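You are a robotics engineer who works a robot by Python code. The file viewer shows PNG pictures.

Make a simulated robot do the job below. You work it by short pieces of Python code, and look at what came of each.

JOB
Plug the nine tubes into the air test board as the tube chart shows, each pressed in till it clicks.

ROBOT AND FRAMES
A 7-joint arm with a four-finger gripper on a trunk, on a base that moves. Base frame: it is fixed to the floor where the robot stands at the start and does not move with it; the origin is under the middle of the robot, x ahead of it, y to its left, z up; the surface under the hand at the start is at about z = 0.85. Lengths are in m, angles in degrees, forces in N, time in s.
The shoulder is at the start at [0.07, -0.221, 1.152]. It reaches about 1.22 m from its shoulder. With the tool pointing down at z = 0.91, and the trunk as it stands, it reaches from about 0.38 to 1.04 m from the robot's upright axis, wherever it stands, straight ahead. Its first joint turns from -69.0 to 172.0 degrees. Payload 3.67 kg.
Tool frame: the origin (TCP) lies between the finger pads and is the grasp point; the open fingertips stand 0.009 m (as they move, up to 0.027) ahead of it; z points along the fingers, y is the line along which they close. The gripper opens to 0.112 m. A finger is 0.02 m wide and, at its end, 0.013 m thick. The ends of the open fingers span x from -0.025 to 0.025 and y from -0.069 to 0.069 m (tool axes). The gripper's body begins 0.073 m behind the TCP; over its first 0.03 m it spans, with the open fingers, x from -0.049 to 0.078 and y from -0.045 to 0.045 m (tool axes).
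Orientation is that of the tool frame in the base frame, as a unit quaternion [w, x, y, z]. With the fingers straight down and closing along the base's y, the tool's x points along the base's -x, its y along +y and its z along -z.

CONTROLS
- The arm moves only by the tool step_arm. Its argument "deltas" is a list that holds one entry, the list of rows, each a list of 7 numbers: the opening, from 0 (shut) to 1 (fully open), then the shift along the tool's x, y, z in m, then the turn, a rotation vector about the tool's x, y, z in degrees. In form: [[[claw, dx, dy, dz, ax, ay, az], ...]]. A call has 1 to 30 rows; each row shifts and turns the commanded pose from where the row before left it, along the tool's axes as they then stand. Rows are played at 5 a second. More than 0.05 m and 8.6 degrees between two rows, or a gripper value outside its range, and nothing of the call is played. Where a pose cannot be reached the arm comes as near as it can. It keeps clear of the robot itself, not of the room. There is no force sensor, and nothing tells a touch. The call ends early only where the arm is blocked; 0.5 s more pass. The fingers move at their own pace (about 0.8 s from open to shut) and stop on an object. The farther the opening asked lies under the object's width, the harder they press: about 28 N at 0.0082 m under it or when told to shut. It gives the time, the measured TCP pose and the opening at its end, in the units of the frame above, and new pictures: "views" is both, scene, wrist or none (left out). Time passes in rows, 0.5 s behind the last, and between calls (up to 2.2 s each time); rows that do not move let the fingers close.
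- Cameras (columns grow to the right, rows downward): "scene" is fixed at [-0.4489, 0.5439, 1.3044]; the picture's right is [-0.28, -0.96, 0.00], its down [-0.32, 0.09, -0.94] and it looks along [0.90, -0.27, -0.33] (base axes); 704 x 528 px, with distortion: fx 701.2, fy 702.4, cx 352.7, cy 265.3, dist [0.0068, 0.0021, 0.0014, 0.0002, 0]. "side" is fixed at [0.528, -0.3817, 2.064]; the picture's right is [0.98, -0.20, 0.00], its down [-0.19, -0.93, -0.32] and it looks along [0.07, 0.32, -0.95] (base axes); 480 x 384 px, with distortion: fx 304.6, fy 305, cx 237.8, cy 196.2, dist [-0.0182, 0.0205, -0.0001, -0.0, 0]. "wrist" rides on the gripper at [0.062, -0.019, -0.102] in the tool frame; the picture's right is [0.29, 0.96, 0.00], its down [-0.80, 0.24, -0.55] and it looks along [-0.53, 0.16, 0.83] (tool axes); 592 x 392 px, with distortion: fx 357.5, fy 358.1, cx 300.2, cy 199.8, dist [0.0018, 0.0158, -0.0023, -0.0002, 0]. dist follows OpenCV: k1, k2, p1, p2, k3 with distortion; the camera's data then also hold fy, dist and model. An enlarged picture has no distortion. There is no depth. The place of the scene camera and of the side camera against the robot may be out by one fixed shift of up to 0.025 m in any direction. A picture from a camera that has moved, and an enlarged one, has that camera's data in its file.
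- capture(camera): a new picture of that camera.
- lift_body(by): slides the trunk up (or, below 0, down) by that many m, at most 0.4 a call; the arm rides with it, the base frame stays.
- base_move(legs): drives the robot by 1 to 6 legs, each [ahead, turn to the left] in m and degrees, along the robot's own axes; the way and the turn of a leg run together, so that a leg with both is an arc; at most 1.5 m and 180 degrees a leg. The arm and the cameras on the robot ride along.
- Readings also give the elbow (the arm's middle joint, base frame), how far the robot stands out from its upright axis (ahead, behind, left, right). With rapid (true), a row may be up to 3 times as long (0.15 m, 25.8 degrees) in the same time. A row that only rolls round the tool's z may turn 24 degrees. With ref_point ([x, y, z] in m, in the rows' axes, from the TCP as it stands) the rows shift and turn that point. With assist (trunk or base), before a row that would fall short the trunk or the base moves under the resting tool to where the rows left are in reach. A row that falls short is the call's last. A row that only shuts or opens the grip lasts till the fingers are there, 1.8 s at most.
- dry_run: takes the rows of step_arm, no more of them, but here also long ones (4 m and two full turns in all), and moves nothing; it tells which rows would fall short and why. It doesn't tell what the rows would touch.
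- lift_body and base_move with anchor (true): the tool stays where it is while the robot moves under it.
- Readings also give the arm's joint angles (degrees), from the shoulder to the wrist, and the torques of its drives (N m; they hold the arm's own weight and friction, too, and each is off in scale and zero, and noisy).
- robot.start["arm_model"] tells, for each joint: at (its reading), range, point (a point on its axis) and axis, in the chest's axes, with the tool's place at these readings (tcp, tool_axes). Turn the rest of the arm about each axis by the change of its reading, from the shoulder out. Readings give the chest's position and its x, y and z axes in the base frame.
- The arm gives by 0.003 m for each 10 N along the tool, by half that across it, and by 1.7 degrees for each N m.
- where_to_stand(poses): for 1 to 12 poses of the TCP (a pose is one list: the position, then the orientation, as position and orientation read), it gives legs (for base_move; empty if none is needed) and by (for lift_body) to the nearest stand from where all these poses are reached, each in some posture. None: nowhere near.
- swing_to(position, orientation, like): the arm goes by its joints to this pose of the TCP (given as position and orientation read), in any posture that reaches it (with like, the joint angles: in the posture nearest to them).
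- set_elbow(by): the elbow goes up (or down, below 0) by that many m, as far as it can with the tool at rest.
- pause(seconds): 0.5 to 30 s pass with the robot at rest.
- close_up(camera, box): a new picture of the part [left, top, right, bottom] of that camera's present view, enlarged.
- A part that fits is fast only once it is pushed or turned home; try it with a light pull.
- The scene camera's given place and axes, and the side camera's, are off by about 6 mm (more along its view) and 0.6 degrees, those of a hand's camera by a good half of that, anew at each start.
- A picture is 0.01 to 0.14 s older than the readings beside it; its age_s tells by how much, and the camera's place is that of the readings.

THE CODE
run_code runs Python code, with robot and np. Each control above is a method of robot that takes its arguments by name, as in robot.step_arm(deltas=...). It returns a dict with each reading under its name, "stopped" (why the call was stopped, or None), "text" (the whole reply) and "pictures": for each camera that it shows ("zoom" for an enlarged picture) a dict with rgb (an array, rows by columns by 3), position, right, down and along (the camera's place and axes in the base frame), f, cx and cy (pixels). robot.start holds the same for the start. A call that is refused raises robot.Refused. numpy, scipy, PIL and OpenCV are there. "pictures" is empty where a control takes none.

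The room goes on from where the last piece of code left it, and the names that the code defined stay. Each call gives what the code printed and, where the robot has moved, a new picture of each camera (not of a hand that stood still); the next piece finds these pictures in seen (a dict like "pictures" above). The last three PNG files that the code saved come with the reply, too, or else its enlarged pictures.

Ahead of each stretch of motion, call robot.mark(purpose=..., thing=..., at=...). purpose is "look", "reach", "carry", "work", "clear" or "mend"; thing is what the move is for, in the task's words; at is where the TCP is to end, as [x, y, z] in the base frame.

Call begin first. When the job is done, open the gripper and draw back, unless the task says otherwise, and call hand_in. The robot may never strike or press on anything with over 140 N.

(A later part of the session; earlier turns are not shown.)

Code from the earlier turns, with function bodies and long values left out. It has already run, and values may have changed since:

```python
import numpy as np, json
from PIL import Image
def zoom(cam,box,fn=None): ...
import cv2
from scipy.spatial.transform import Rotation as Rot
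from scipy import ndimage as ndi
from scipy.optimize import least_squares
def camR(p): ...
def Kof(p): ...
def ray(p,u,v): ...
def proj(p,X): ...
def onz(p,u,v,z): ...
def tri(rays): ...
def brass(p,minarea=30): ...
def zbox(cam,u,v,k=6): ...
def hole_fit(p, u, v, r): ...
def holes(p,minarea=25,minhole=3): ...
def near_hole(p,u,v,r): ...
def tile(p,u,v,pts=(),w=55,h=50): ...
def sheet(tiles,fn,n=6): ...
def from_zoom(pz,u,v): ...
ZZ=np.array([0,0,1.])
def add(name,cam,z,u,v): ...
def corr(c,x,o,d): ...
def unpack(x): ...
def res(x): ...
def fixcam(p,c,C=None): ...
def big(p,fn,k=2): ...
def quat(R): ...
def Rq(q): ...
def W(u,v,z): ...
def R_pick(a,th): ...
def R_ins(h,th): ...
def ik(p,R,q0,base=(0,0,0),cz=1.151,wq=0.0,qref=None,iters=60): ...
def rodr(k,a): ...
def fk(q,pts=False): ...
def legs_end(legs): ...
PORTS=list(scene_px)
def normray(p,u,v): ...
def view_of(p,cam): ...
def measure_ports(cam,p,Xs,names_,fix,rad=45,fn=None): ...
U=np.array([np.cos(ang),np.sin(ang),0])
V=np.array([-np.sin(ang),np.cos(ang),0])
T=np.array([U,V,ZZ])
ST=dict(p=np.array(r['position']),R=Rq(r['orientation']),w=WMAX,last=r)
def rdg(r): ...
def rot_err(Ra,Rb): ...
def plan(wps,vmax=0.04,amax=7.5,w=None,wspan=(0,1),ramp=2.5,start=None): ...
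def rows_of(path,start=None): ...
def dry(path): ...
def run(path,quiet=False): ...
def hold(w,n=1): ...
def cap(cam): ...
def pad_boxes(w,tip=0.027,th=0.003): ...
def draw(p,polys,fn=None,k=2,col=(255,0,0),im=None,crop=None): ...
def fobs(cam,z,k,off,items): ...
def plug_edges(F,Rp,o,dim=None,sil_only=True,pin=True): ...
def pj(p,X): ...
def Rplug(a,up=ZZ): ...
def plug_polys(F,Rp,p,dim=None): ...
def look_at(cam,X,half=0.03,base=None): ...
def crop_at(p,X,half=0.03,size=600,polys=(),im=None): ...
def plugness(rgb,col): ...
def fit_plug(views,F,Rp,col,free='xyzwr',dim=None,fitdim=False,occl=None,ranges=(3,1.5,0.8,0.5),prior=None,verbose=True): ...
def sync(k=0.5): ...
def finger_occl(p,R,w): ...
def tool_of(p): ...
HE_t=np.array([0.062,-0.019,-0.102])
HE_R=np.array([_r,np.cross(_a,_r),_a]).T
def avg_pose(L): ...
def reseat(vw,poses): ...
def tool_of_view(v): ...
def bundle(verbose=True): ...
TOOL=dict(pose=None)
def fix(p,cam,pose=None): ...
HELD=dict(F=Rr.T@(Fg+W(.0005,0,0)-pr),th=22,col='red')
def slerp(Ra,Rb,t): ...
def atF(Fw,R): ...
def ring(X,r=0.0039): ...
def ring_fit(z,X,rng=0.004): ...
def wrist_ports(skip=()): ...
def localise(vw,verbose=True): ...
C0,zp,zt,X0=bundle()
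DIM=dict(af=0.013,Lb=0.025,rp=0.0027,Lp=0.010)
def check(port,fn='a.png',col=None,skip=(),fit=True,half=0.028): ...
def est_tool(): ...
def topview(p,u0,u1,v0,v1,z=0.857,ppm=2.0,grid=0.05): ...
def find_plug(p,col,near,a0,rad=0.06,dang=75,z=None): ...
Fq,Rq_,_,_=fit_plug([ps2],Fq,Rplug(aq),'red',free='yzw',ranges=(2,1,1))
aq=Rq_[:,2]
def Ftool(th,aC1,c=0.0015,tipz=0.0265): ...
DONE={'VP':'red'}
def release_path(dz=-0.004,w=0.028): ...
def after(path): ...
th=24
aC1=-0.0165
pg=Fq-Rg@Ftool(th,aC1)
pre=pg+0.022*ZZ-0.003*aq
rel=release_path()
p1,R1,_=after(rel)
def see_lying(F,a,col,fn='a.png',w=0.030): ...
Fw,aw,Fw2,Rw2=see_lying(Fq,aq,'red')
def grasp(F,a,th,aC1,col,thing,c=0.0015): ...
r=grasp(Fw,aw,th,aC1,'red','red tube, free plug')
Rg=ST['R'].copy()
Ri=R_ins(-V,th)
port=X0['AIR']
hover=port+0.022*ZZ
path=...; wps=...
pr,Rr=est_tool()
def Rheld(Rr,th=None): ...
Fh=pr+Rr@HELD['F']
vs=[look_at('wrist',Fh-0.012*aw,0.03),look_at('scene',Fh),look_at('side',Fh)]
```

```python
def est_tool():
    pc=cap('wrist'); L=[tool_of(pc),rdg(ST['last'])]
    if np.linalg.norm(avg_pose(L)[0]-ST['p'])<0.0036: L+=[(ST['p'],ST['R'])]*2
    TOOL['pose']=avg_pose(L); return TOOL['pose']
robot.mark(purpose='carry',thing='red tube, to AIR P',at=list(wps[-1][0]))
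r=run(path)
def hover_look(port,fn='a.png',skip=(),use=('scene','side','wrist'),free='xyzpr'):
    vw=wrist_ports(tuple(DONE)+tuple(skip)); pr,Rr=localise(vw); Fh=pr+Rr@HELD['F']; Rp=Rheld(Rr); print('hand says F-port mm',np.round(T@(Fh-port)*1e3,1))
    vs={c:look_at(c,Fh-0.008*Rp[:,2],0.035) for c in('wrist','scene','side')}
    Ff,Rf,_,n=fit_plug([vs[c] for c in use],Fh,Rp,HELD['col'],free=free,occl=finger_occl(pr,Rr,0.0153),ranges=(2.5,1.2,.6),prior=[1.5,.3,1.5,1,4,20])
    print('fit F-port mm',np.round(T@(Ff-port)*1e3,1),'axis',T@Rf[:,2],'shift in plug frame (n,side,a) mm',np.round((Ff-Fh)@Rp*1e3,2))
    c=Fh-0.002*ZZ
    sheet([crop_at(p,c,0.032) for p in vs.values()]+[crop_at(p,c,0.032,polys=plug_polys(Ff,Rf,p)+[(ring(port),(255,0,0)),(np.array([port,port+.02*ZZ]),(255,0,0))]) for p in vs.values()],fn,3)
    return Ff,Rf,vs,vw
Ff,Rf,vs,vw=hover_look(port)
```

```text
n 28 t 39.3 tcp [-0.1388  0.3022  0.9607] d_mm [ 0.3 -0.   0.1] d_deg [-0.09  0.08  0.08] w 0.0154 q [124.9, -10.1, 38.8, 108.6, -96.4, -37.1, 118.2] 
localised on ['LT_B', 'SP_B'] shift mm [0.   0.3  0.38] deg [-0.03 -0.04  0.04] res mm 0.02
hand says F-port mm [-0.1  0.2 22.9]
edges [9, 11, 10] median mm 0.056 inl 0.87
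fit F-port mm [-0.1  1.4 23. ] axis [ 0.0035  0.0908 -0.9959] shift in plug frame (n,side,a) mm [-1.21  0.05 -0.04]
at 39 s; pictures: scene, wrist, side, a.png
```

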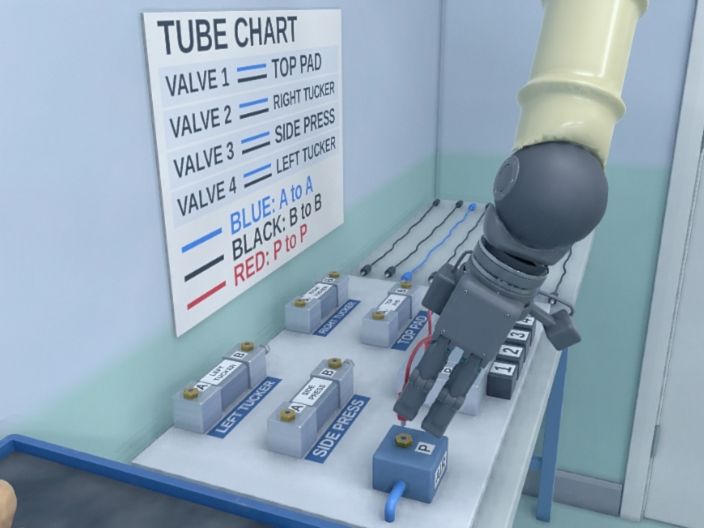

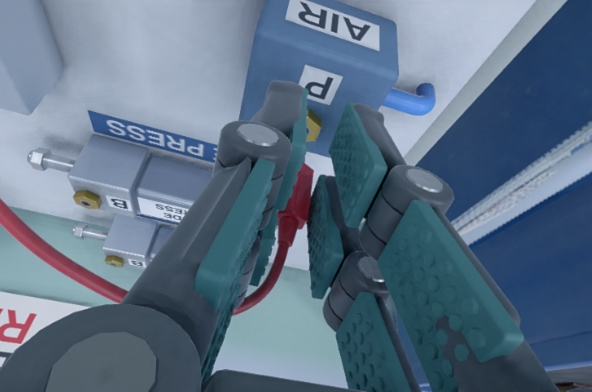

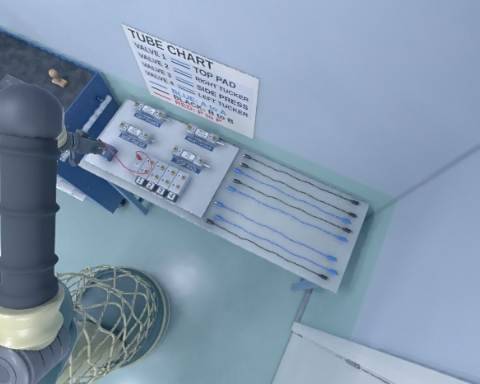

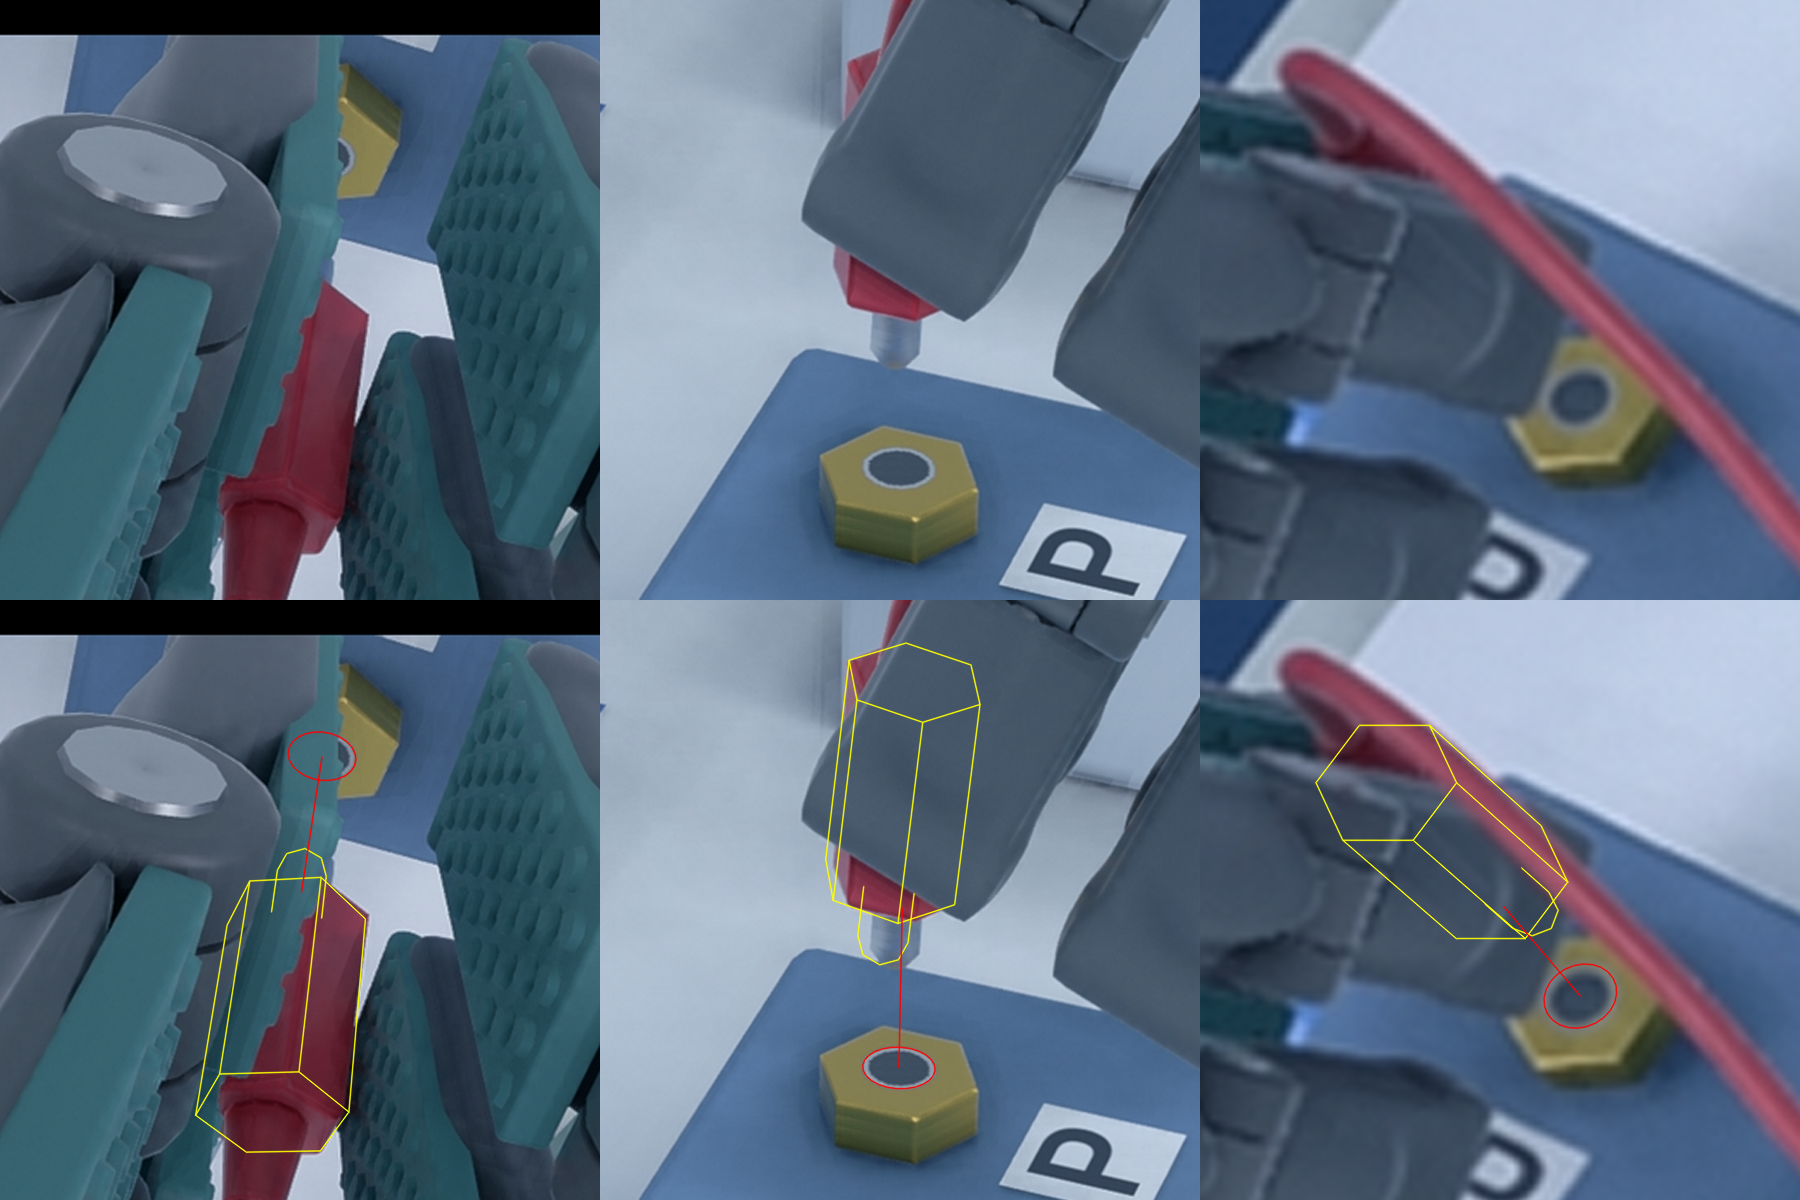

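```python
def where_F(port,label=''):
    vw=wrist_ports(tuple(DONE)); pr,Rr=localise(vw,False); Fh=pr+Rr@HELD['F']; d=T@(Fh-port)*1e3
    print(label,'F-port mm',np.round(d,1),'sockets',len(vw['obs']),'torque1',ST['last']['joint torques'][0]); return d
def seat_tiles(port,size=400,half=0.022,cams_=('scene','wrist')):
    pr,Rr=TOOL['pose']; Fh=pr+Rr@HELD['F']; out=[]
    for c in cams_:
        p=look_at(c,port+0.006*ZZ,0.03); out.append(crop_at(p,port+0.006*ZZ,half,size))
    return out
def insert(name,thing,dn=0.0,da=0.0,ds=0.0,tilt=0.0,depth=0.0085):
    """dn,ds,da: seen offset (m) of the real plug from the hand's model along n, side, a; tilt: extra pitch of the hand, deg"""
    port=X0[name]; pr,Rr=TOOL['pose']; ST['p'],ST['R']=pr.copy(),Rr.copy()
    t=np.radians(HELD['th']); HELD['F']=HELD['F']+dn*np.array([np.cos(t),0,-np.sin(t)])+da*np.array([np.sin(t),0,np.cos(t)])+np.array([0,ds,0])
    HELD['th']+=tilt; h=Rr[:,0]*[1,1,0]; h/=np.linalg.norm(h); Ri=R_ins(h,HELD['th'])
    robot.mark(purpose='work',thing=thing+', press home',at=list(atF(port,Ri)[0]))
    run(plan([atF(port+0.013*ZZ,Ri),atF(port+0.003*ZZ,Ri)],vmax=0.007,ramp=1.2),True)
    d=where_F(port,'entered?'); tl=seat_tiles(port)
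    if d[2]>8.0 or np.hypot(d[0],d[1])>1.8: sheet(tl,'a.png',2); print('NOT ENTERED'); return False
    return press(name,thing,depth,tl)
def press(name,thing,depth=0.0085,tl=[]):
    port=X0[name]; z0=(ST['p']+ST['R']@HELD['F'])[2]-port[2]
    run(plan([(ST['p']-(z0+depth)*ZZ,None)],vmax=0.005,ramp=1),True); d1=where_F(port,'pressed')
    robot.mark(purpose='work',thing=thing+', light pull',at=list(atF(port,ST['R'])[0]))
    run(plan([(ST['p']+(depth+0.004)*ZZ,None)],vmax=0.007,ramp=1),True); d2=where_F(port,'pulled')
    sheet(tl+seat_tiles(port),'a.png',len(tl)+2)
    ok=d2[2]-d1[2]<0.7 and d2[2]<1.2; print('HOLDS' if ok else 'CHECK')
    if ok: DONE[name]=HELD['col']
    return ok
insert('AIR','red tube at AIR P',dn=-0.0004,tilt=-1.5)
```

```text
entered? F-port mm [0.8 0.4 5.1] sockets 1 torque1 39.29
pressed F-port mm [ 0.3  1.3 -0.9] sockets 2 torque1 31.46
no sockets seen
pulled F-port mm [ 0.8  0.2 -1.1] sockets 0 torque1 46.74
HOLDS
at 42 s; pictures: scene, wrist, side, a.png
```

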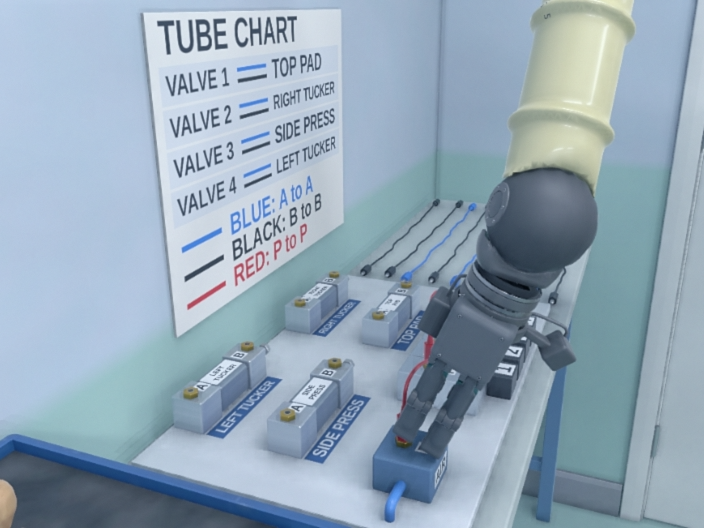

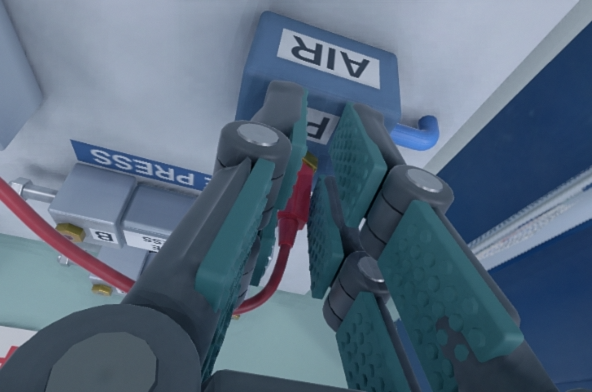

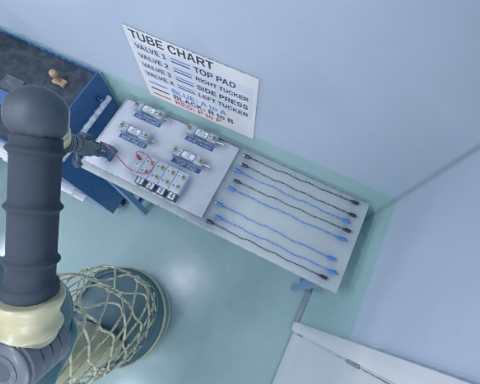

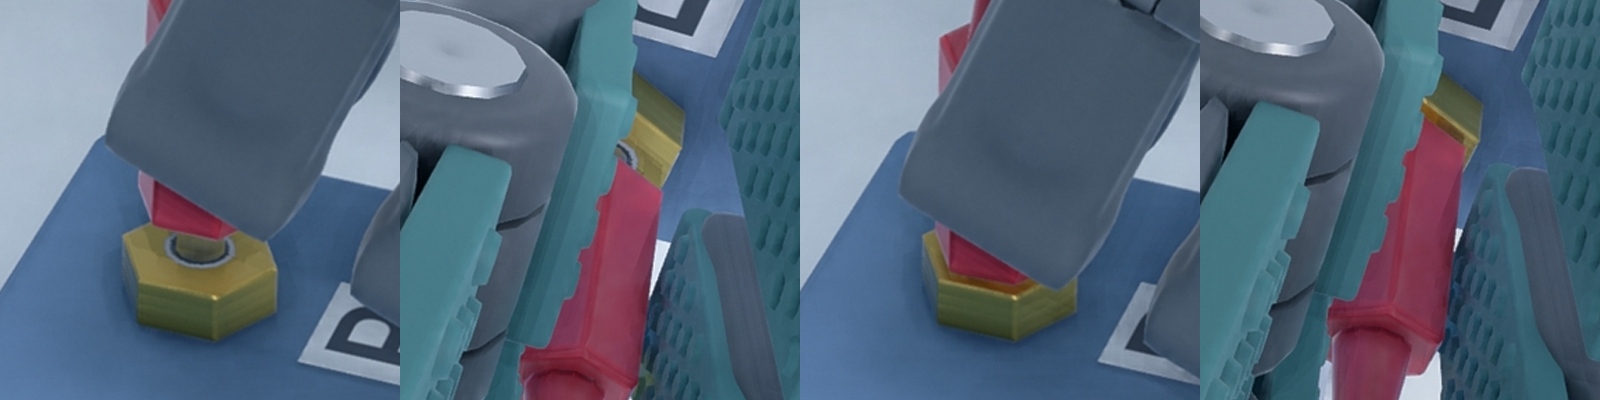

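```python
def top(u0=-.22,u1=.66,v0=.18,v1=.63,z=0.91,ppm=1.5,fn='a.png'):
    c=W((u0+u1)/2,(v0+v1)/2,z); p=look_at('side',c,max((u1-u0)*.47,(v1-v0)*.62)); im=topview(p,u0,u1,v0,v1,z,ppm)
    Image.fromarray(im).save(fn); return p
top(-.22,.3,.18,.62,ppm=2)
p=zoom('scene',[330,260,610,470]); Image.fromarray(p['rgb']).save('b.png')
```

```text
at 42 s; pictures: a.png, b.png
```

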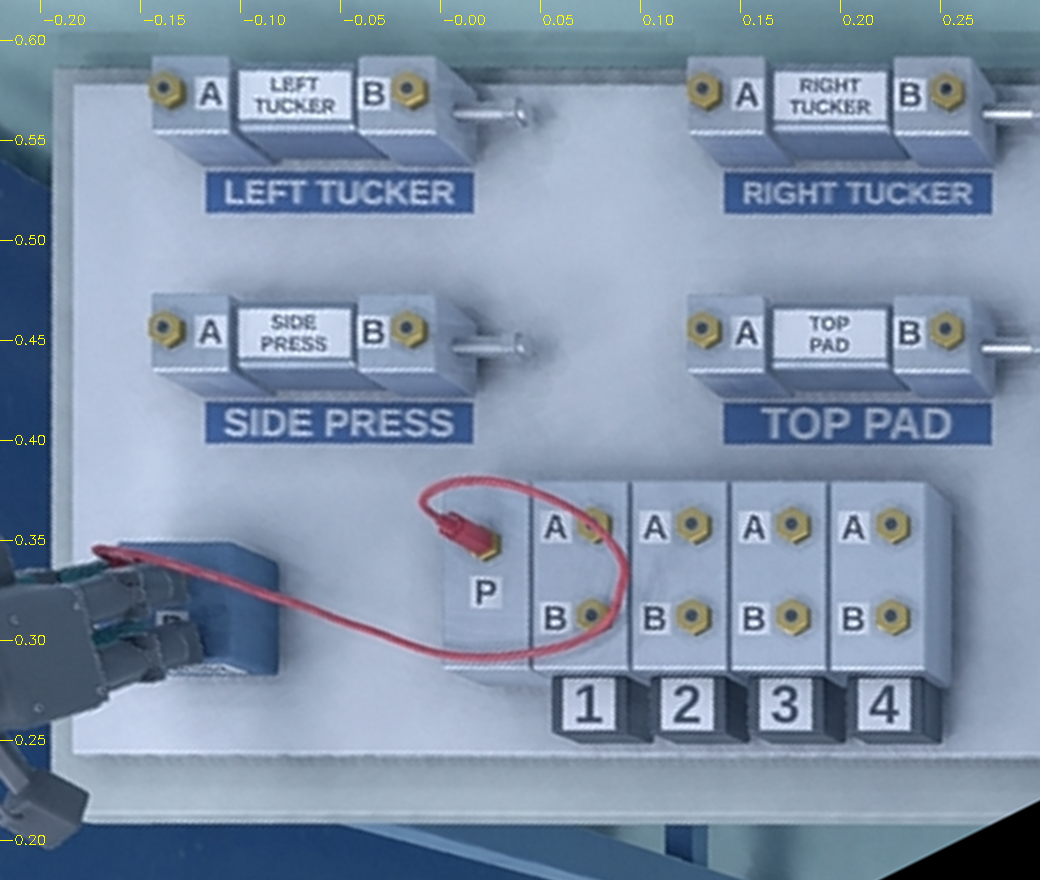

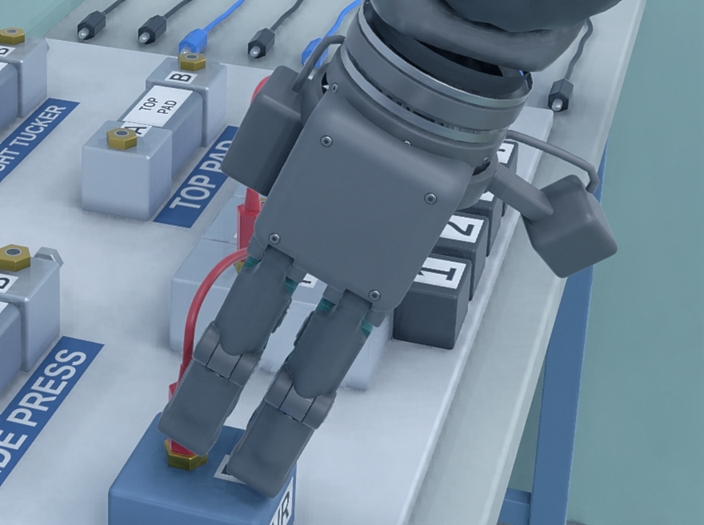

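```python
COL={1:'black',2:'blue',3:'blue',4:'red',5:'blue',6:'black',7:'blue',8:'black',9:'black'}
def near_end(i):
    F=X0[f'tip{i}']+0.0065*U; ps=look_at('side',F,0.03); F,a,sc=find_plug(ps,COL[i],F+0.012*U,-U,rad=0.015,dang=20)
    F,R_,_,_=fit_plug([ps],F,Rplug(a),COL[i],free='yzw',ranges=(2,1,1),verbose=False); print('t',i,T@F,round(np.degrees(np.arctan2(-R_[:,2]@V,-R_[:,2]@U)),1),round(sc,2)); return F,R_[:,2]
NE={i:near_end(i) for i in (1,2,3,5,6,7,8,9)}
def goto_pick(F,a,th,aC1,mids,thing,prev,w=0.028,relw=0.028,back=(0,-0.022,0.035),over=(0,0,0.075),vmax=0.038,go=True):
    """let go of the seated plug, then on to a stop just above the next one. mids: [(u,v,z,frac)]"""
    Rg=R_pick(a,th); pg=F-Rg@Ftool(th,aC1); pre=pg+0.022*ZZ-0.003*a
    rel=release_path(w=relw); p1,R1,_=after(rel)
    wps=[(p1+W(*back),R1)]+[(W(*m[:3]),slerp(R1,Rg,m[3])) for m in mids]+[(pre+W(*over),slerp(R1,Rg,0.97)),(pre,Rg)]
    path=plan(wps,vmax=vmax,start=after(rel),w=w); t=dry(rel+path); print(len(path),t)
    if 'every' not in t or not go: return False
    robot.mark(purpose='clear',thing=prev,at=list(wps[0][0])); run(rel,True)
    robot.mark(purpose='reach',thing=thing,at=list(pg)); run(path); return True
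F,a=NE[3]
if goto_pick(F,a,22,-0.0145,[(-0.10,0.27,1.08,0.08),(0.22,0.30,1.09,0.6)],'blue tube for valve 1, near plug','red tube at AIR P',over=(-0.02,0,0.08)):
    Fw,aw,Fw2,Rw2=see_lying(F,a,'blue',w=0.028)
```

```text
t 1 [0.3859 0.2518 0.8567] 0.3 0.39
t 2 [0.4109 0.2839 0.8567] 0.3 0.7
t 3 [0.3872 0.3357 0.8567] -0.0 0.7
t 5 [0.4002 0.4186 0.8567] 1.0 0.68
t 6 [0.4056 0.4585 0.8567] 0.6 0.4
t 7 [0.3876 0.5031 0.8567] -0.1 0.66
t 8 [0.4033 0.5389 0.8567] -0.5 0.38
t 9 [0.3958 0.5825 0.8567] 0.3 0.34
24 every row is in reach
n 24 t 48.3 tcp [0.4221 0.3345 0.9038] d_mm [ 2.2 -1.2 -2.5] d_deg [ 0.01 -0.18  0.04] w 0.0278 q [93.0, 67.8, 49.9, 87.4, -3.8, -61.3, 58.5] 
edges [41] median mm 0.026 inl 0.9
edges [41] median mm 0.018 inl 1.0
plug [0.3897 0.3346 0.8567] yaw 179.8 shift mm [ 2.5 -1.2  0. ] | free fit [0.3888 0.3348 0.8553] [-0.9996  0.0073 -0.0285]
at 48 s; pictures: scene, wrist, side, a.png
```

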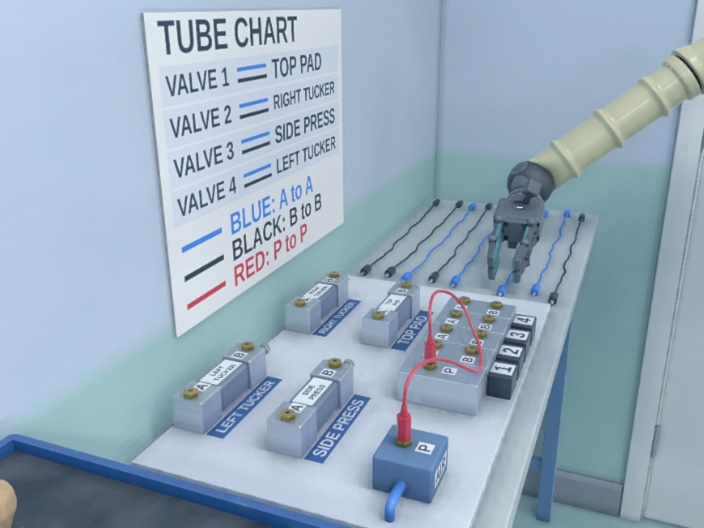

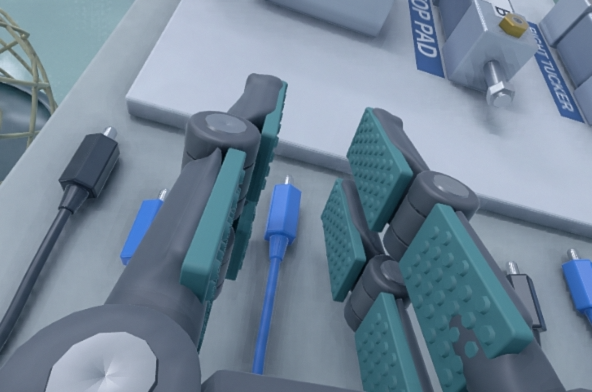

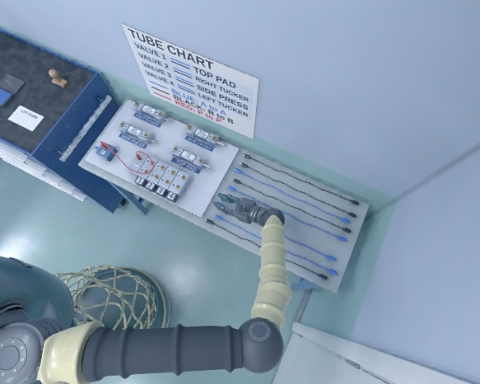

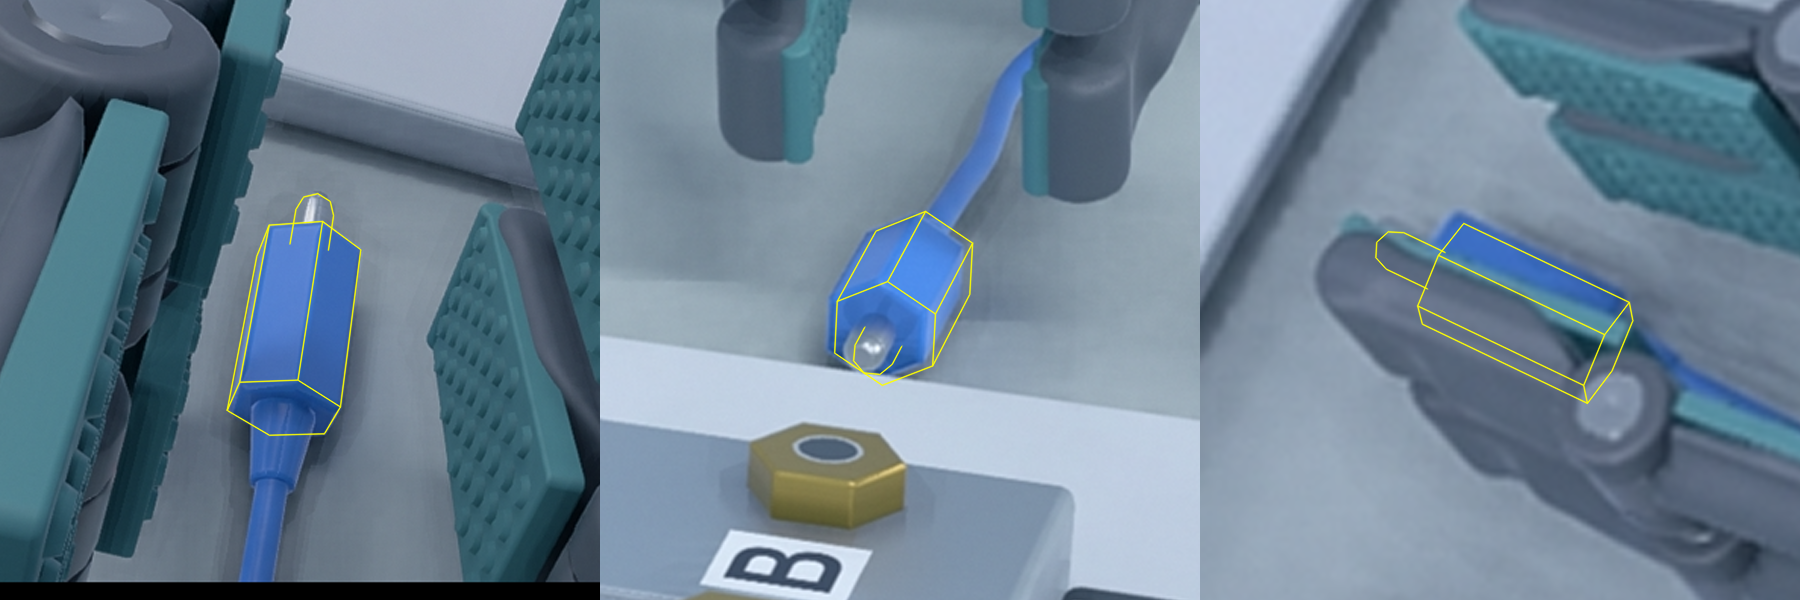

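```python
def colmask(rgb,col):
    im=rgb.astype(np.float32); R_,G_,B_=im[...,0],im[...,1],im[...,2]; s=im.mean(-1)+15
    if col=='red': return (R_-G_)/s>0.22
    if col=='blue': return ((B_-R_)/s>0.62)&(B_>135)
    return (im.max(-1)<95)&((B_-R_)/s<0.45)
def trace(col,box,res=0.003,views=None):
    (u0,u1),(v0,v1),(z0,z1)=box; c=W((u0+u1)/2,(v0+v1)/2,(z0+z1)/2); hf=max(u1-u0,v1-v0)*.6
    vs=views or [look_at('scene',c,hf*.8),look_at('side',c,hf)]
    g=np.stack(np.meshgrid(np.arange(u0,u1,res),np.arange(v0,v1,res),np.arange(z0,z1,res),indexing='ij'),-1).reshape(-1,3); ok=np.ones(len(g),bool)
    for p in vs:
        m=colmask(p['rgb'],col); uv=np.round(pj(p,g@T)).astype(int); ins=(uv[:,0]>=0)&(uv[:,1]>=0)&(uv[:,0]<m.shape[1])&(uv[:,1]<m.shape[0])
        ok&=ins; ok[ins]&=m[uv[ins,1],uv[ins,0]]
    return g[ok],vs
def plot3(sets,fn,box=((-.2,.4),(.2,.63))):
    (u0,u1),(v0,v1)=box; k=1500; im=np.full((int((v1-v0)*k),int((u1-u0)*k),3),255,np.uint8); px=lambda u,v:(int((u-u0)*k),int((v1-v)*k))
    for n in PORTS:
        q=T@X0[n]; cv2.circle(im,px(*q[:2]),13,(200,160,0),2); cv2.putText(im,n,(px(*q[:2])[0]-18,px(*q[:2])[1]+28),0,.4,(120,100,0))
    for pts,c in sets:
        last=[]
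        for q in pts: cv2.circle(im,px(*q[:2]),2,c,-1)
        for q in pts:
            if all(np.linalg.norm(q-l)>.035 for l in last): last.append(q); cv2.putText(im,str(int(round((q[2]-zp)*1000))),(px(*q[:2])[0]+4,px(*q[:2])[1]-4),0,.45,(0,0,0))
    Image.fromarray(im).save(fn)
pts,vs=trace('red',((-.17,.2),(.24,.42),(.87,1.05)),0.002); plot3([(pts,(255,0,0))],'a.png',((-.2,.3),(.22,.48))); Image.fromarray(vs[0]['rgb']).save('b.png')
```

```text
at 48 s; pictures: a.png, b.png
```

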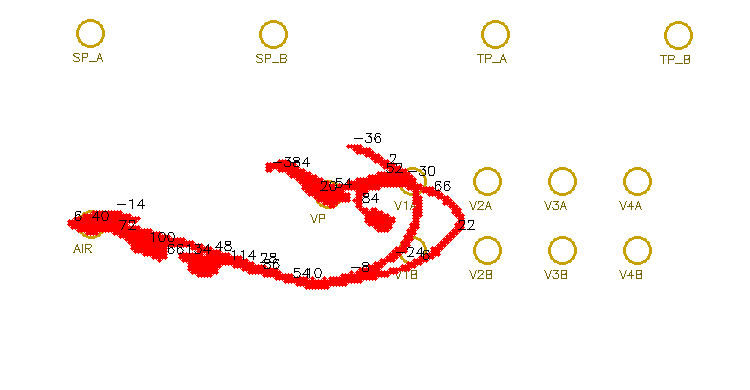

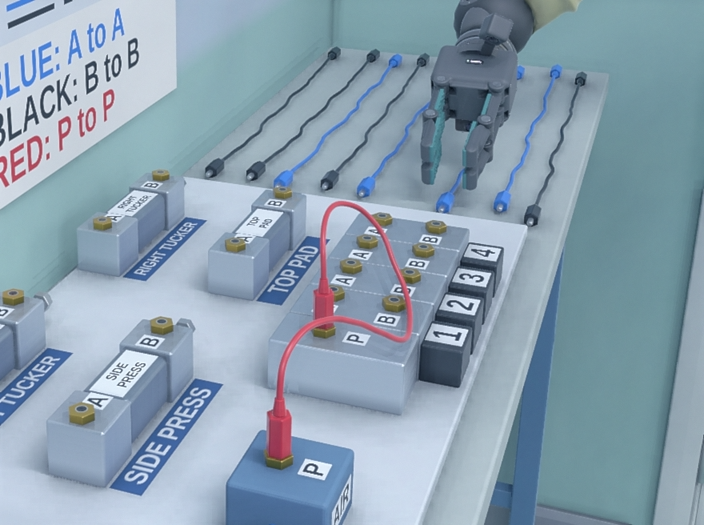

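```python
def est_tool():
    pc=cap('wrist'); L=[tool_of(pc),rdg(ST['last'])]; d=avg_pose(L)[0]-ST['p']
    if not ST.get('contact'): L+=[(ST['p'],ST['R'])]*3
    TOOL['pose']=avg_pose(L); return TOOL['pose']
def target_of(Fw,aw,Fw2,Rw2,k=0.7):
    a=aw*[1,1,0]; a/=np.linalg.norm(a); m1=Fw-0.018*aw; m2=Fw2-0.018*Rw2[:,2]; return m1+k*(m2-m1)+0.018*a,a
def carry(name,mids,thing,h=None,hov=0.017,lift=(0,0,0.04),vmax=0.035,go=True):
    port=X0[name]; Rg=ST['R'].copy(); Ri=R_ins(-V if h is None else h,HELD['th']); F0=ST['p']+Rg@HELD['F']
    wps=[atF(F0+W(*lift),slerp(Rg,Ri,0.04))]+[atF(W(*m[:3]),slerp(Rg,Ri,m[3])) for m in mids]+[atF(port+hov*ZZ,Ri)]
    path=plan(wps,vmax=vmax,amax=7); t=dry(path); print(len(path),t)
    if 'every' not in t or not go: return False
    robot.mark(purpose='carry',thing=thing,at=list(wps[-1][0])); run(path); return True
def pin_scan(p,F,Rp,rng=0.004):
    """sideways offset of the pin in this view (m, along the view's lateral direction)"""
    a=Rp[:,2]; s=np.cross(a,F-p['position']); s/=np.linalg.norm(s); s*=np.sign(s@Rp[:,0]) or 1
    g=np.arange(-rng-.004,rng+.004,.00005); im=cv2.GaussianBlur(p['rgb'].astype(np.float32),(0,0),.7); sc=0
    for t in np.linspace(.0045,.0072,7):
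        uv=pj(p,F+t*a+np.outer(g,s)); v=np.stack([ndi.map_coordinates(im[...,c],[uv[:,1],uv[:,0]],order=1) for c in range(3)],-1)
        sc=sc+np.sqrt(np.linalg.norm(v[8:]-v[:-8],axis=1))
    g=g[4:-4]; k=int(round(DIM['rp']/.00005)); s2=np.minimum(sc[2*k:],sc[:-2*k])+.3*(sc[2*k:]+sc[:-2*k]); g2=g[k:-k]; s2[np.abs(g2)>rng]=0
    return g2[np.argmax(s2)],s
def hover_look(name,fn='a.png',extra=()):
    port=X0[name]; vw=wrist_ports(tuple(DONE)); pr,Rr=localise(vw); Fh=pr+Rr@HELD['F']; Rp=Rheld(Rr); print('hand says F-port mm',np.round(T@(Fh-port)*1e3,1))
    vs={c:look_at(c,Fh-0.004*Rp[:,2],0.04) for c in('scene','wrist','side')}
    off,s=pin_scan(vs['scene'],Fh,Rp,0.003); dn=off/(s@Rp[:,0]); print('pin scan dn mm',round(dn*1e3,2))
    c=Fh-0.001*ZZ; pl=lambda p:plug_polys(Fh+dn*Rp[:,0],Rp,p)+[(ring(port),(255,0,0))]
    sheet([crop_at(vs['scene'],c,0.032,480),crop_at(vs['scene'],c,0.032,480,polys=pl(vs['scene'])),crop_at(vs['wrist'],c,0.035,480,polys=pl(vs['wrist'])),crop_at(vs['side'],c,0.06,480)],fn,4)
    HV.update(vs=vs,Fh=Fh,Rp=Rp,dn=dn,vw=vw); return dn
HV={}
Ft,at=target_of(Fw,aw,Fw2,Rw2)
r=grasp(Ft,at,22,-0.0145,'blue','blue tube for valve 1, near plug'); assert 0.014<r['gripper_width']<0.0165
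if carry('V1A',[(0.30,0.345,0.945,0.55),(0.19,0.358,0.934,1.0),(0.135,0.359,0.926,1.0)],'blue tube, to valve 1 A',vmax=0.028):
    dn=hover_look('V1A')
```

```text
n 4 t 50.5 tcp [0.4169 0.3353 0.8874] d_mm [-1.9  0.7  3.7] d_deg [-0.13  0.04  0.09] w 0.0155 q [91.2, 66.6, 49.9, 86.3, -2.3, -61.0, 56.7] 
25 every row is in reach
n 25 t 55.9 tcp [0.0719 0.3334 0.9588] d_mm [-3.2  2.   4.1] d_deg [-0.21  0.3   0.13] w 0.0155 q [117.8, 21.7, 40.6, 118.6, -111.3, -46.9, 104.7] 
localised on ['V3A', 'V2A', 'V1B'] shift mm [-2.03  1.55  2.74] deg [ 0.02  0.06 -0.1 ] res mm 0.03
hand says F-port mm [-3.3  2.3 21.6]
pin scan dn mm -2.33
at 56 s; pictures: scene, wrist, side, a.png
```

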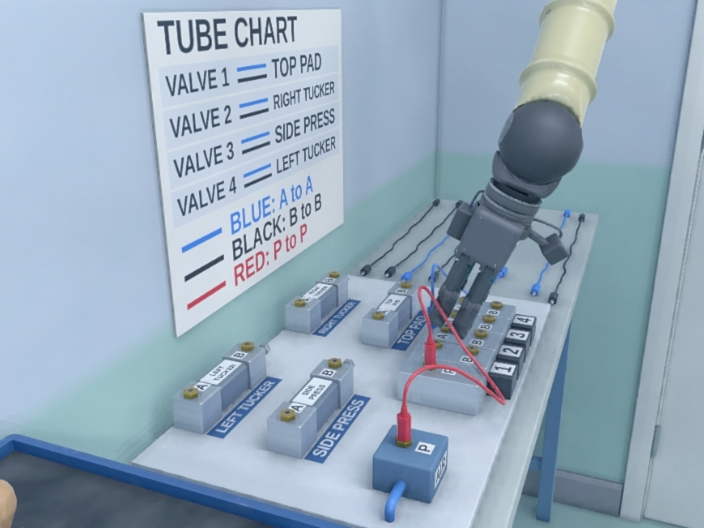

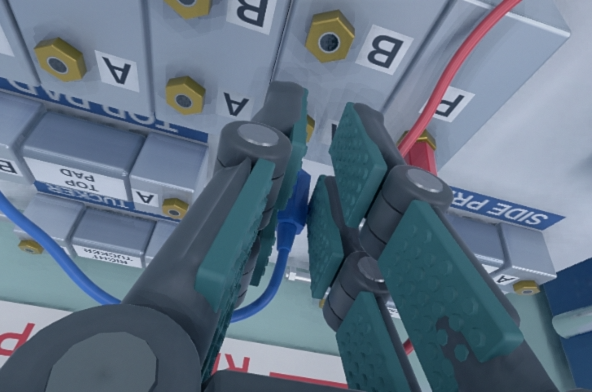

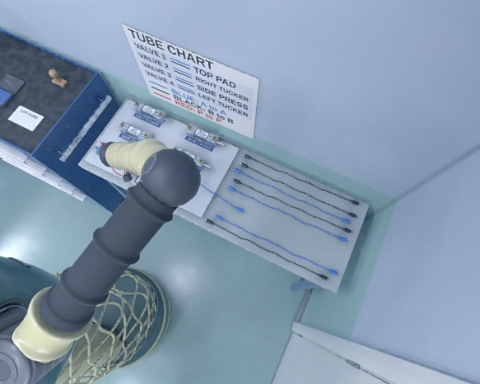

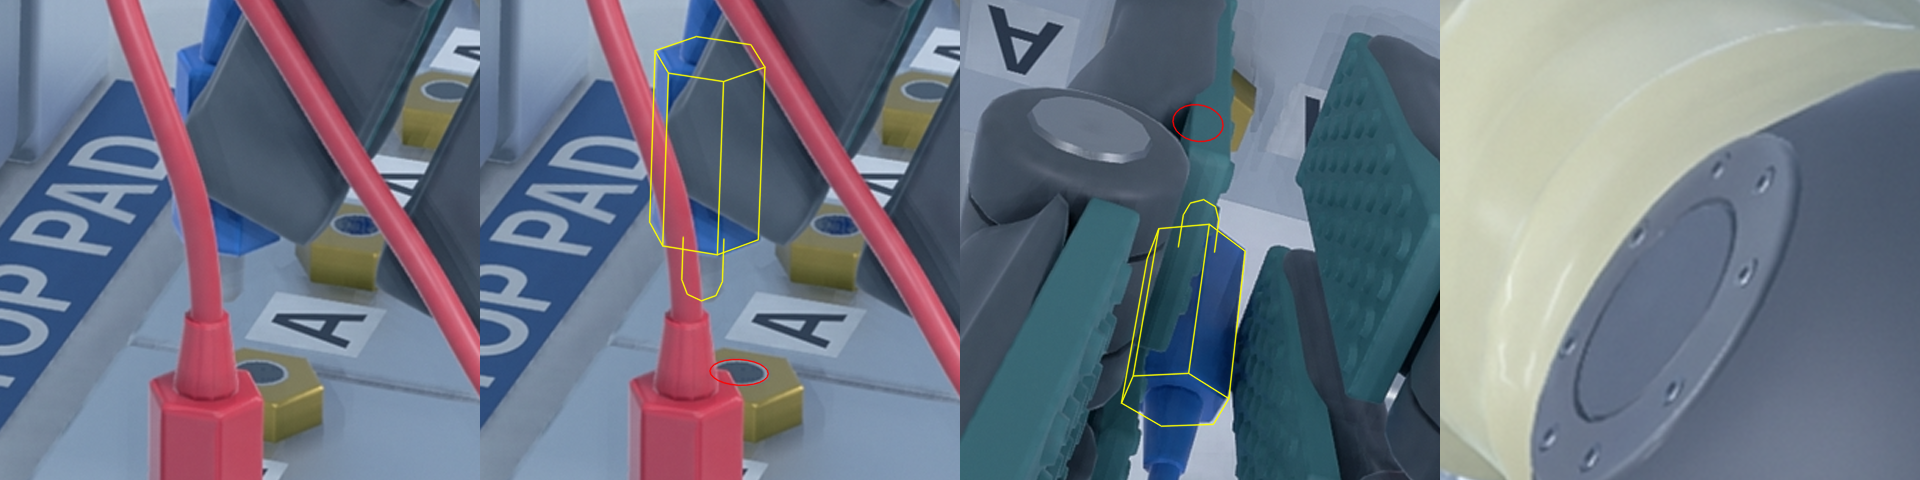

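```python
def est_tool():
    pc=cap('wrist'); L=[tool_of(pc),rdg(ST['last'])]
    if not ST.get('contact'): L+=[(ST['p'],ST['R'])]*6
    TOOL['pose']=avg_pose(L); return TOOL['pose']
def localise(vw,verbose=True):
    p,R=vw['tool']; ks=list(vw['obs'])
    if not ks:
        if verbose: print('no sockets seen')
        return p,R
    d=np.array([vw['obs'][k] for k in ks]); Xk=np.array([X0[k] for k in ks]); RC=Rot.from_rotvec(C0['wrist'][3:]).as_matrix()
    def ap(x): return p+x[:3]*1e-3,Rot.from_rotvec(np.radians(x[3:])).as_matrix()@R
    def rs(x):
        pt,Rt=ap(x); Rc=Rt@HE_R; o=pt+Rt@HE_t+Rc@C0['wrist'][:3]; q=(Xk-o)@(Rc@RC)
        return np.r_[((q[:,:2]-d[:,:2]*q[:,2:])/0.0001).ravel(),x[:3]/1.2,x[3:]/0.2]
    so=least_squares(rs,np.zeros(6),loss='soft_l1'); TOOL['pose']=ap(so.x)
    if verbose: print('localised on',ks,'shift mm',np.round(T@so.x[:3],2),'deg',np.round(T@so.x[3:],2),'res mm',np.round(np.abs(so.fun[:-6]).max()*.1,2))
    return TOOL['pose']
def where_F(port,label=''):
    ST['contact']=True; vw=wrist_ports(tuple(DONE)); ST['contact']=False; pr,Rr=localise(vw,False); Fh=pr+Rr@HELD['F']; d=T@(Fh-port)*1e3
    print(label,'F-port mm',np.round(d,1),'sockets',len(vw['obs']),'torque1',ST['last']['joint torques'][0]); return d
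def grasp(F,a,th,aC1,col,thing,c=0.0015):
    pr,Rr=TOOL['pose']; Rg=R_pick(a,th); pg=F-Rg@Ftool(th,aC1,c)+(ST['p']-pr)
    robot.mark(purpose='reach',thing=thing,at=list(pg))
    path=plan([(pg,Rg)],vmax=0.012,ramp=1.5)+[(pg,Rg,0.0)]
    r=run(path); HELD.update(F=Ftool(th,aC1,c),th=th,col=col); return r
insert('V1A','blue tube at valve 1 A',dn=-0.0023)
```

```text
entered? F-port mm [0.2 0.1 6.7] sockets 5 torque1 40.4
pressed F-port mm [-0.   0.1  3.7] sockets 5 torque1 25.7
pulled F-port mm [-0.   0.1  3.6] sockets 5 torque1 44.16
CHECK
at 59 s; pictures: scene, wrist, side, a.png
```

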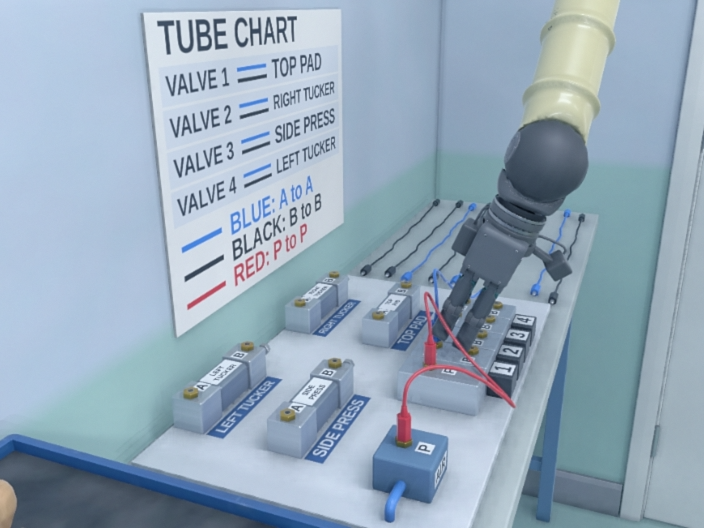

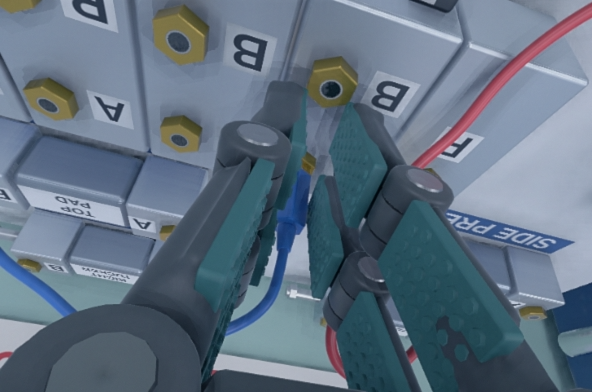

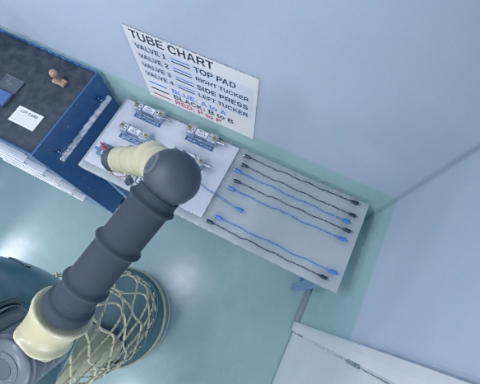

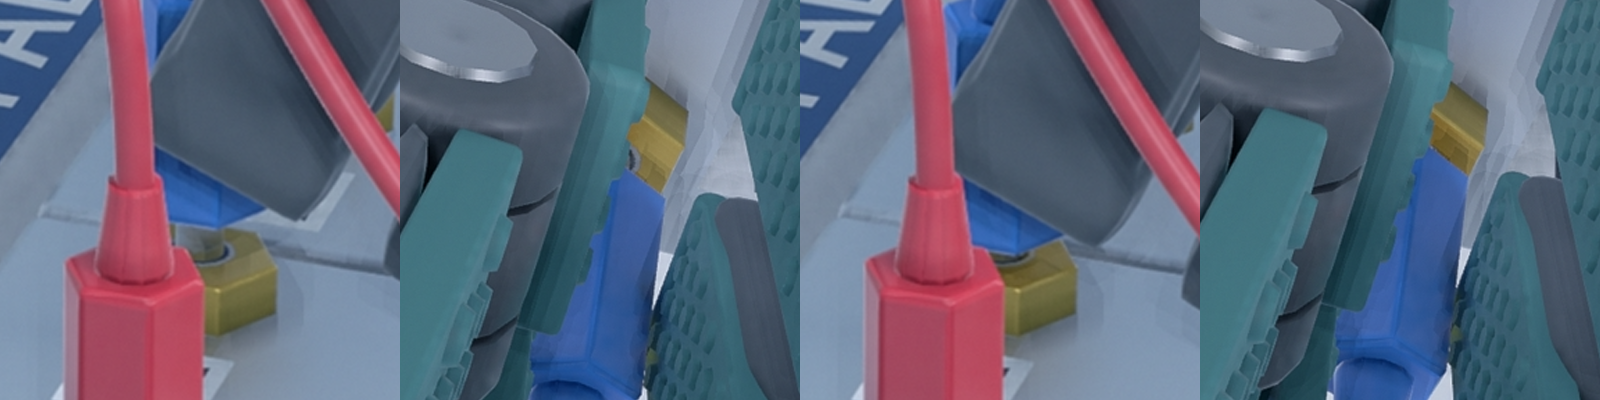

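```python
port=X0['V1A']; pr,Rr=TOOL['pose']; Fnow=port+0.00365*ZZ
Ri=R_ins(-V,20); HELD.update(F=Ftool(20,-0.018),th=20)
pn=atF(Fnow,Ri)[0]; print(T@(pn-pr),T@(ST['p']-pr))
robot.mark(purpose='mend',thing='blue tube at valve 1 A, grip higher',at=list(pn))
path=hold(0.021)+plan([(pn,Ri)],vmax=0.004,ramp=1,start=(ST['p'],ST['R'],0.021))+[(pn,Ri,0.0)]
r=run(path); where_F(port,'regripped')
robot.mark(purpose='work',thing='blue tube at valve 1 A, press home',at=list(atF(port,Ri)[0]))
press('V1A','blue tube at valve 1 A')
```

```text
[0.    0.003 0.005] [-0.      0.0002  0.0007]
n 5 t 60.8 tcp [0.0755 0.3317 0.9457] d_mm [ 0.5 -0.3 -0.3] d_deg [ 0.2  -0.05 -0.04] w 0.0155 q [117.0, 21.1, 39.7, 117.8, -110.0, -46.1, 103.7] 
regripped F-port mm [-0.1 -0.3  3.1] sockets 7 torque1 44.73
pressed F-port mm [-0.1 -0.  -0.3] sockets 5 torque1 33.73
pulled F-port mm [-0.  -0.2 -0. ] sockets 7 torque1 51.79
HOLDS
at 63 s; pictures: scene, wrist, side, a.png
```

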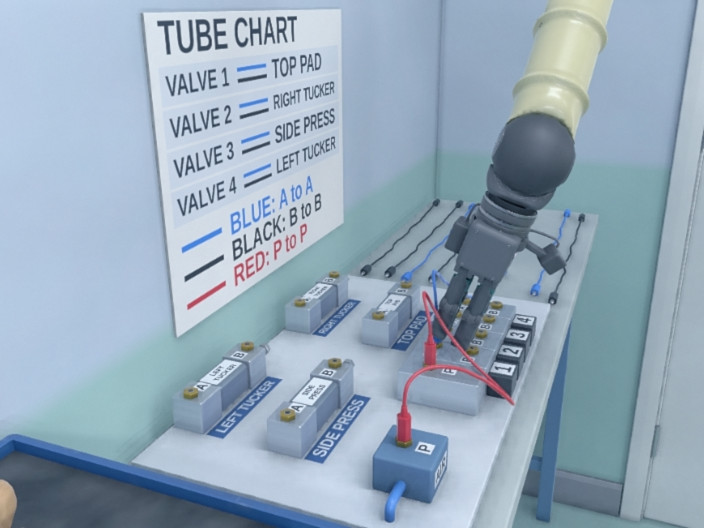

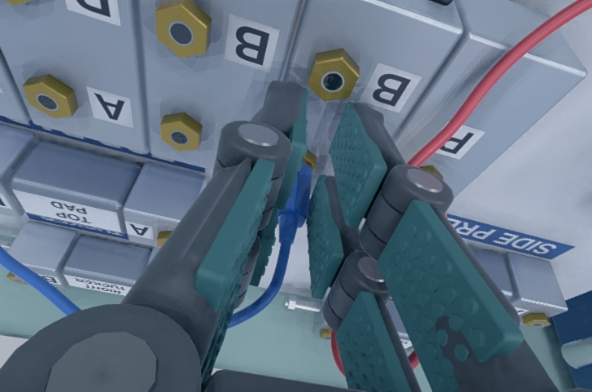

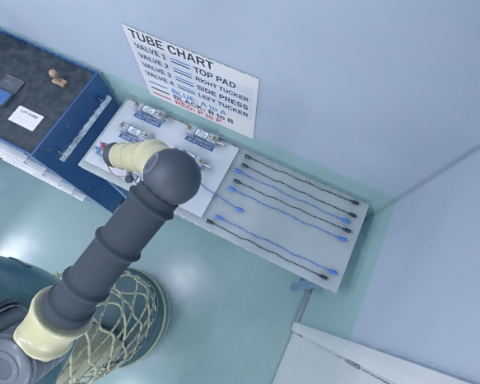

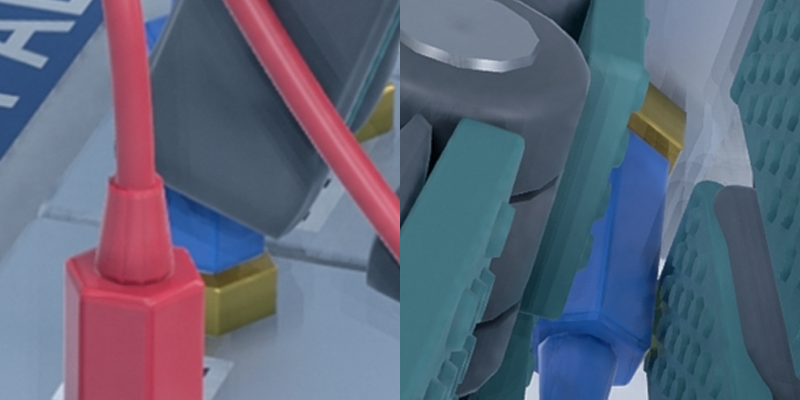

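```python
def free_end(col,near,a0=None,rad=0.07,dang=60,show=None):
    a0=U if a0 is None else a0; c=W(near[0],near[1],zt); ps=look_at('side',c,rad+0.04); F,a,sc=find_plug(ps,col,c,a0,rad=rad,dang=dang)
    ps=look_at('side',F,0.03); F,R_,_,n=fit_plug([ps],F,Rplug(a),col,free='yzw',ranges=(2,1,1),verbose=False); a=R_[:,2]
    print('free end',T@F,'yaw',round(np.degrees(np.arctan2(a@V,a@U)),1),'score',round(sc,2),n)
    if show: sheet([crop_at(ps,F,0.08,400,polys=plug_polys(F,R_,ps))],show,1)
    return F,a,sc
def see_lying(F,a,col,fn='a.png',w=0.028):
    pr,Rr=est_tool(); oc=finger_occl(pr,Rr,w)
    vw_=look_at('wrist',F-0.008*a,0.04); F=np.array([F[0],F[1],zt])
    Fw,Rw,_,n=fit_plug([vw_],F,Rplug(a),col,free='yzw',occl=oc,ranges=(4,2,1,.5),verbose=False)
    Fw2,Rw2,_,n=fit_plug([vw_],Fw,Rw,col,free='xyzwpr',occl=oc,ranges=(1,.7,.5),prior=[1.5,5,5,10,4,30])
    print('plug',T@Fw,'yaw',round(np.degrees(np.arctan2(Rw[:,2]@V,Rw[:,2]@U)),1),'shift mm',np.round(T@(Fw-F)*1e3,1),'| free fit',T@Fw2,T@Rw2[:,2])
    vs=[vw_]+[look_at(c,F-0.008*a) for c in('scene','side')]
    sheet([crop_at(p,Fw-0.008*a,0.04,400,polys=plug_polys(Fw2,Rw2,p)) for p in vs],fn,3)
    return Fw,Rw[:,2],Fw2,Rw2
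F,a,sc=free_end('blue',(0.49,0.335),rad=0.05)
if sc>0.5 and goto_pick(F,a,28,-0.015,[(0.22,0.30,1.05,0.45)],'blue tube from valve 1, free plug','blue tube at valve 1 A',back=(0,-0.025,0.04),over=(-0.02,-0.005,0.075)):
    Fw,aw,Fw2,Rw2=see_lying(F,a,'blue')
```

```text
free end [0.4998 0.3513 0.8567] yaw -3.0 score 0.69 70
21 every row is in reach
n 21 t 68.5 tcp [0.4719 0.352  0.9065] d_mm [ 1.7 -0.8 -1.2] d_deg [-0.01 -0.08 -0.23] w 0.028 q [111.5, 21.5, 16.3, 100.1, -96.7, -83.2, -15.0] 
edges [39] median mm 0.023 inl 1.0
plug [0.5004 0.3518 0.8567] yaw -2.9 shift mm [0.6 0.5 0. ] | free fit [0.4994 0.3521 0.8581] [ 0.9977 -0.0577 -0.0359]
at 68 s; pictures: scene, wrist, side, a.png
```

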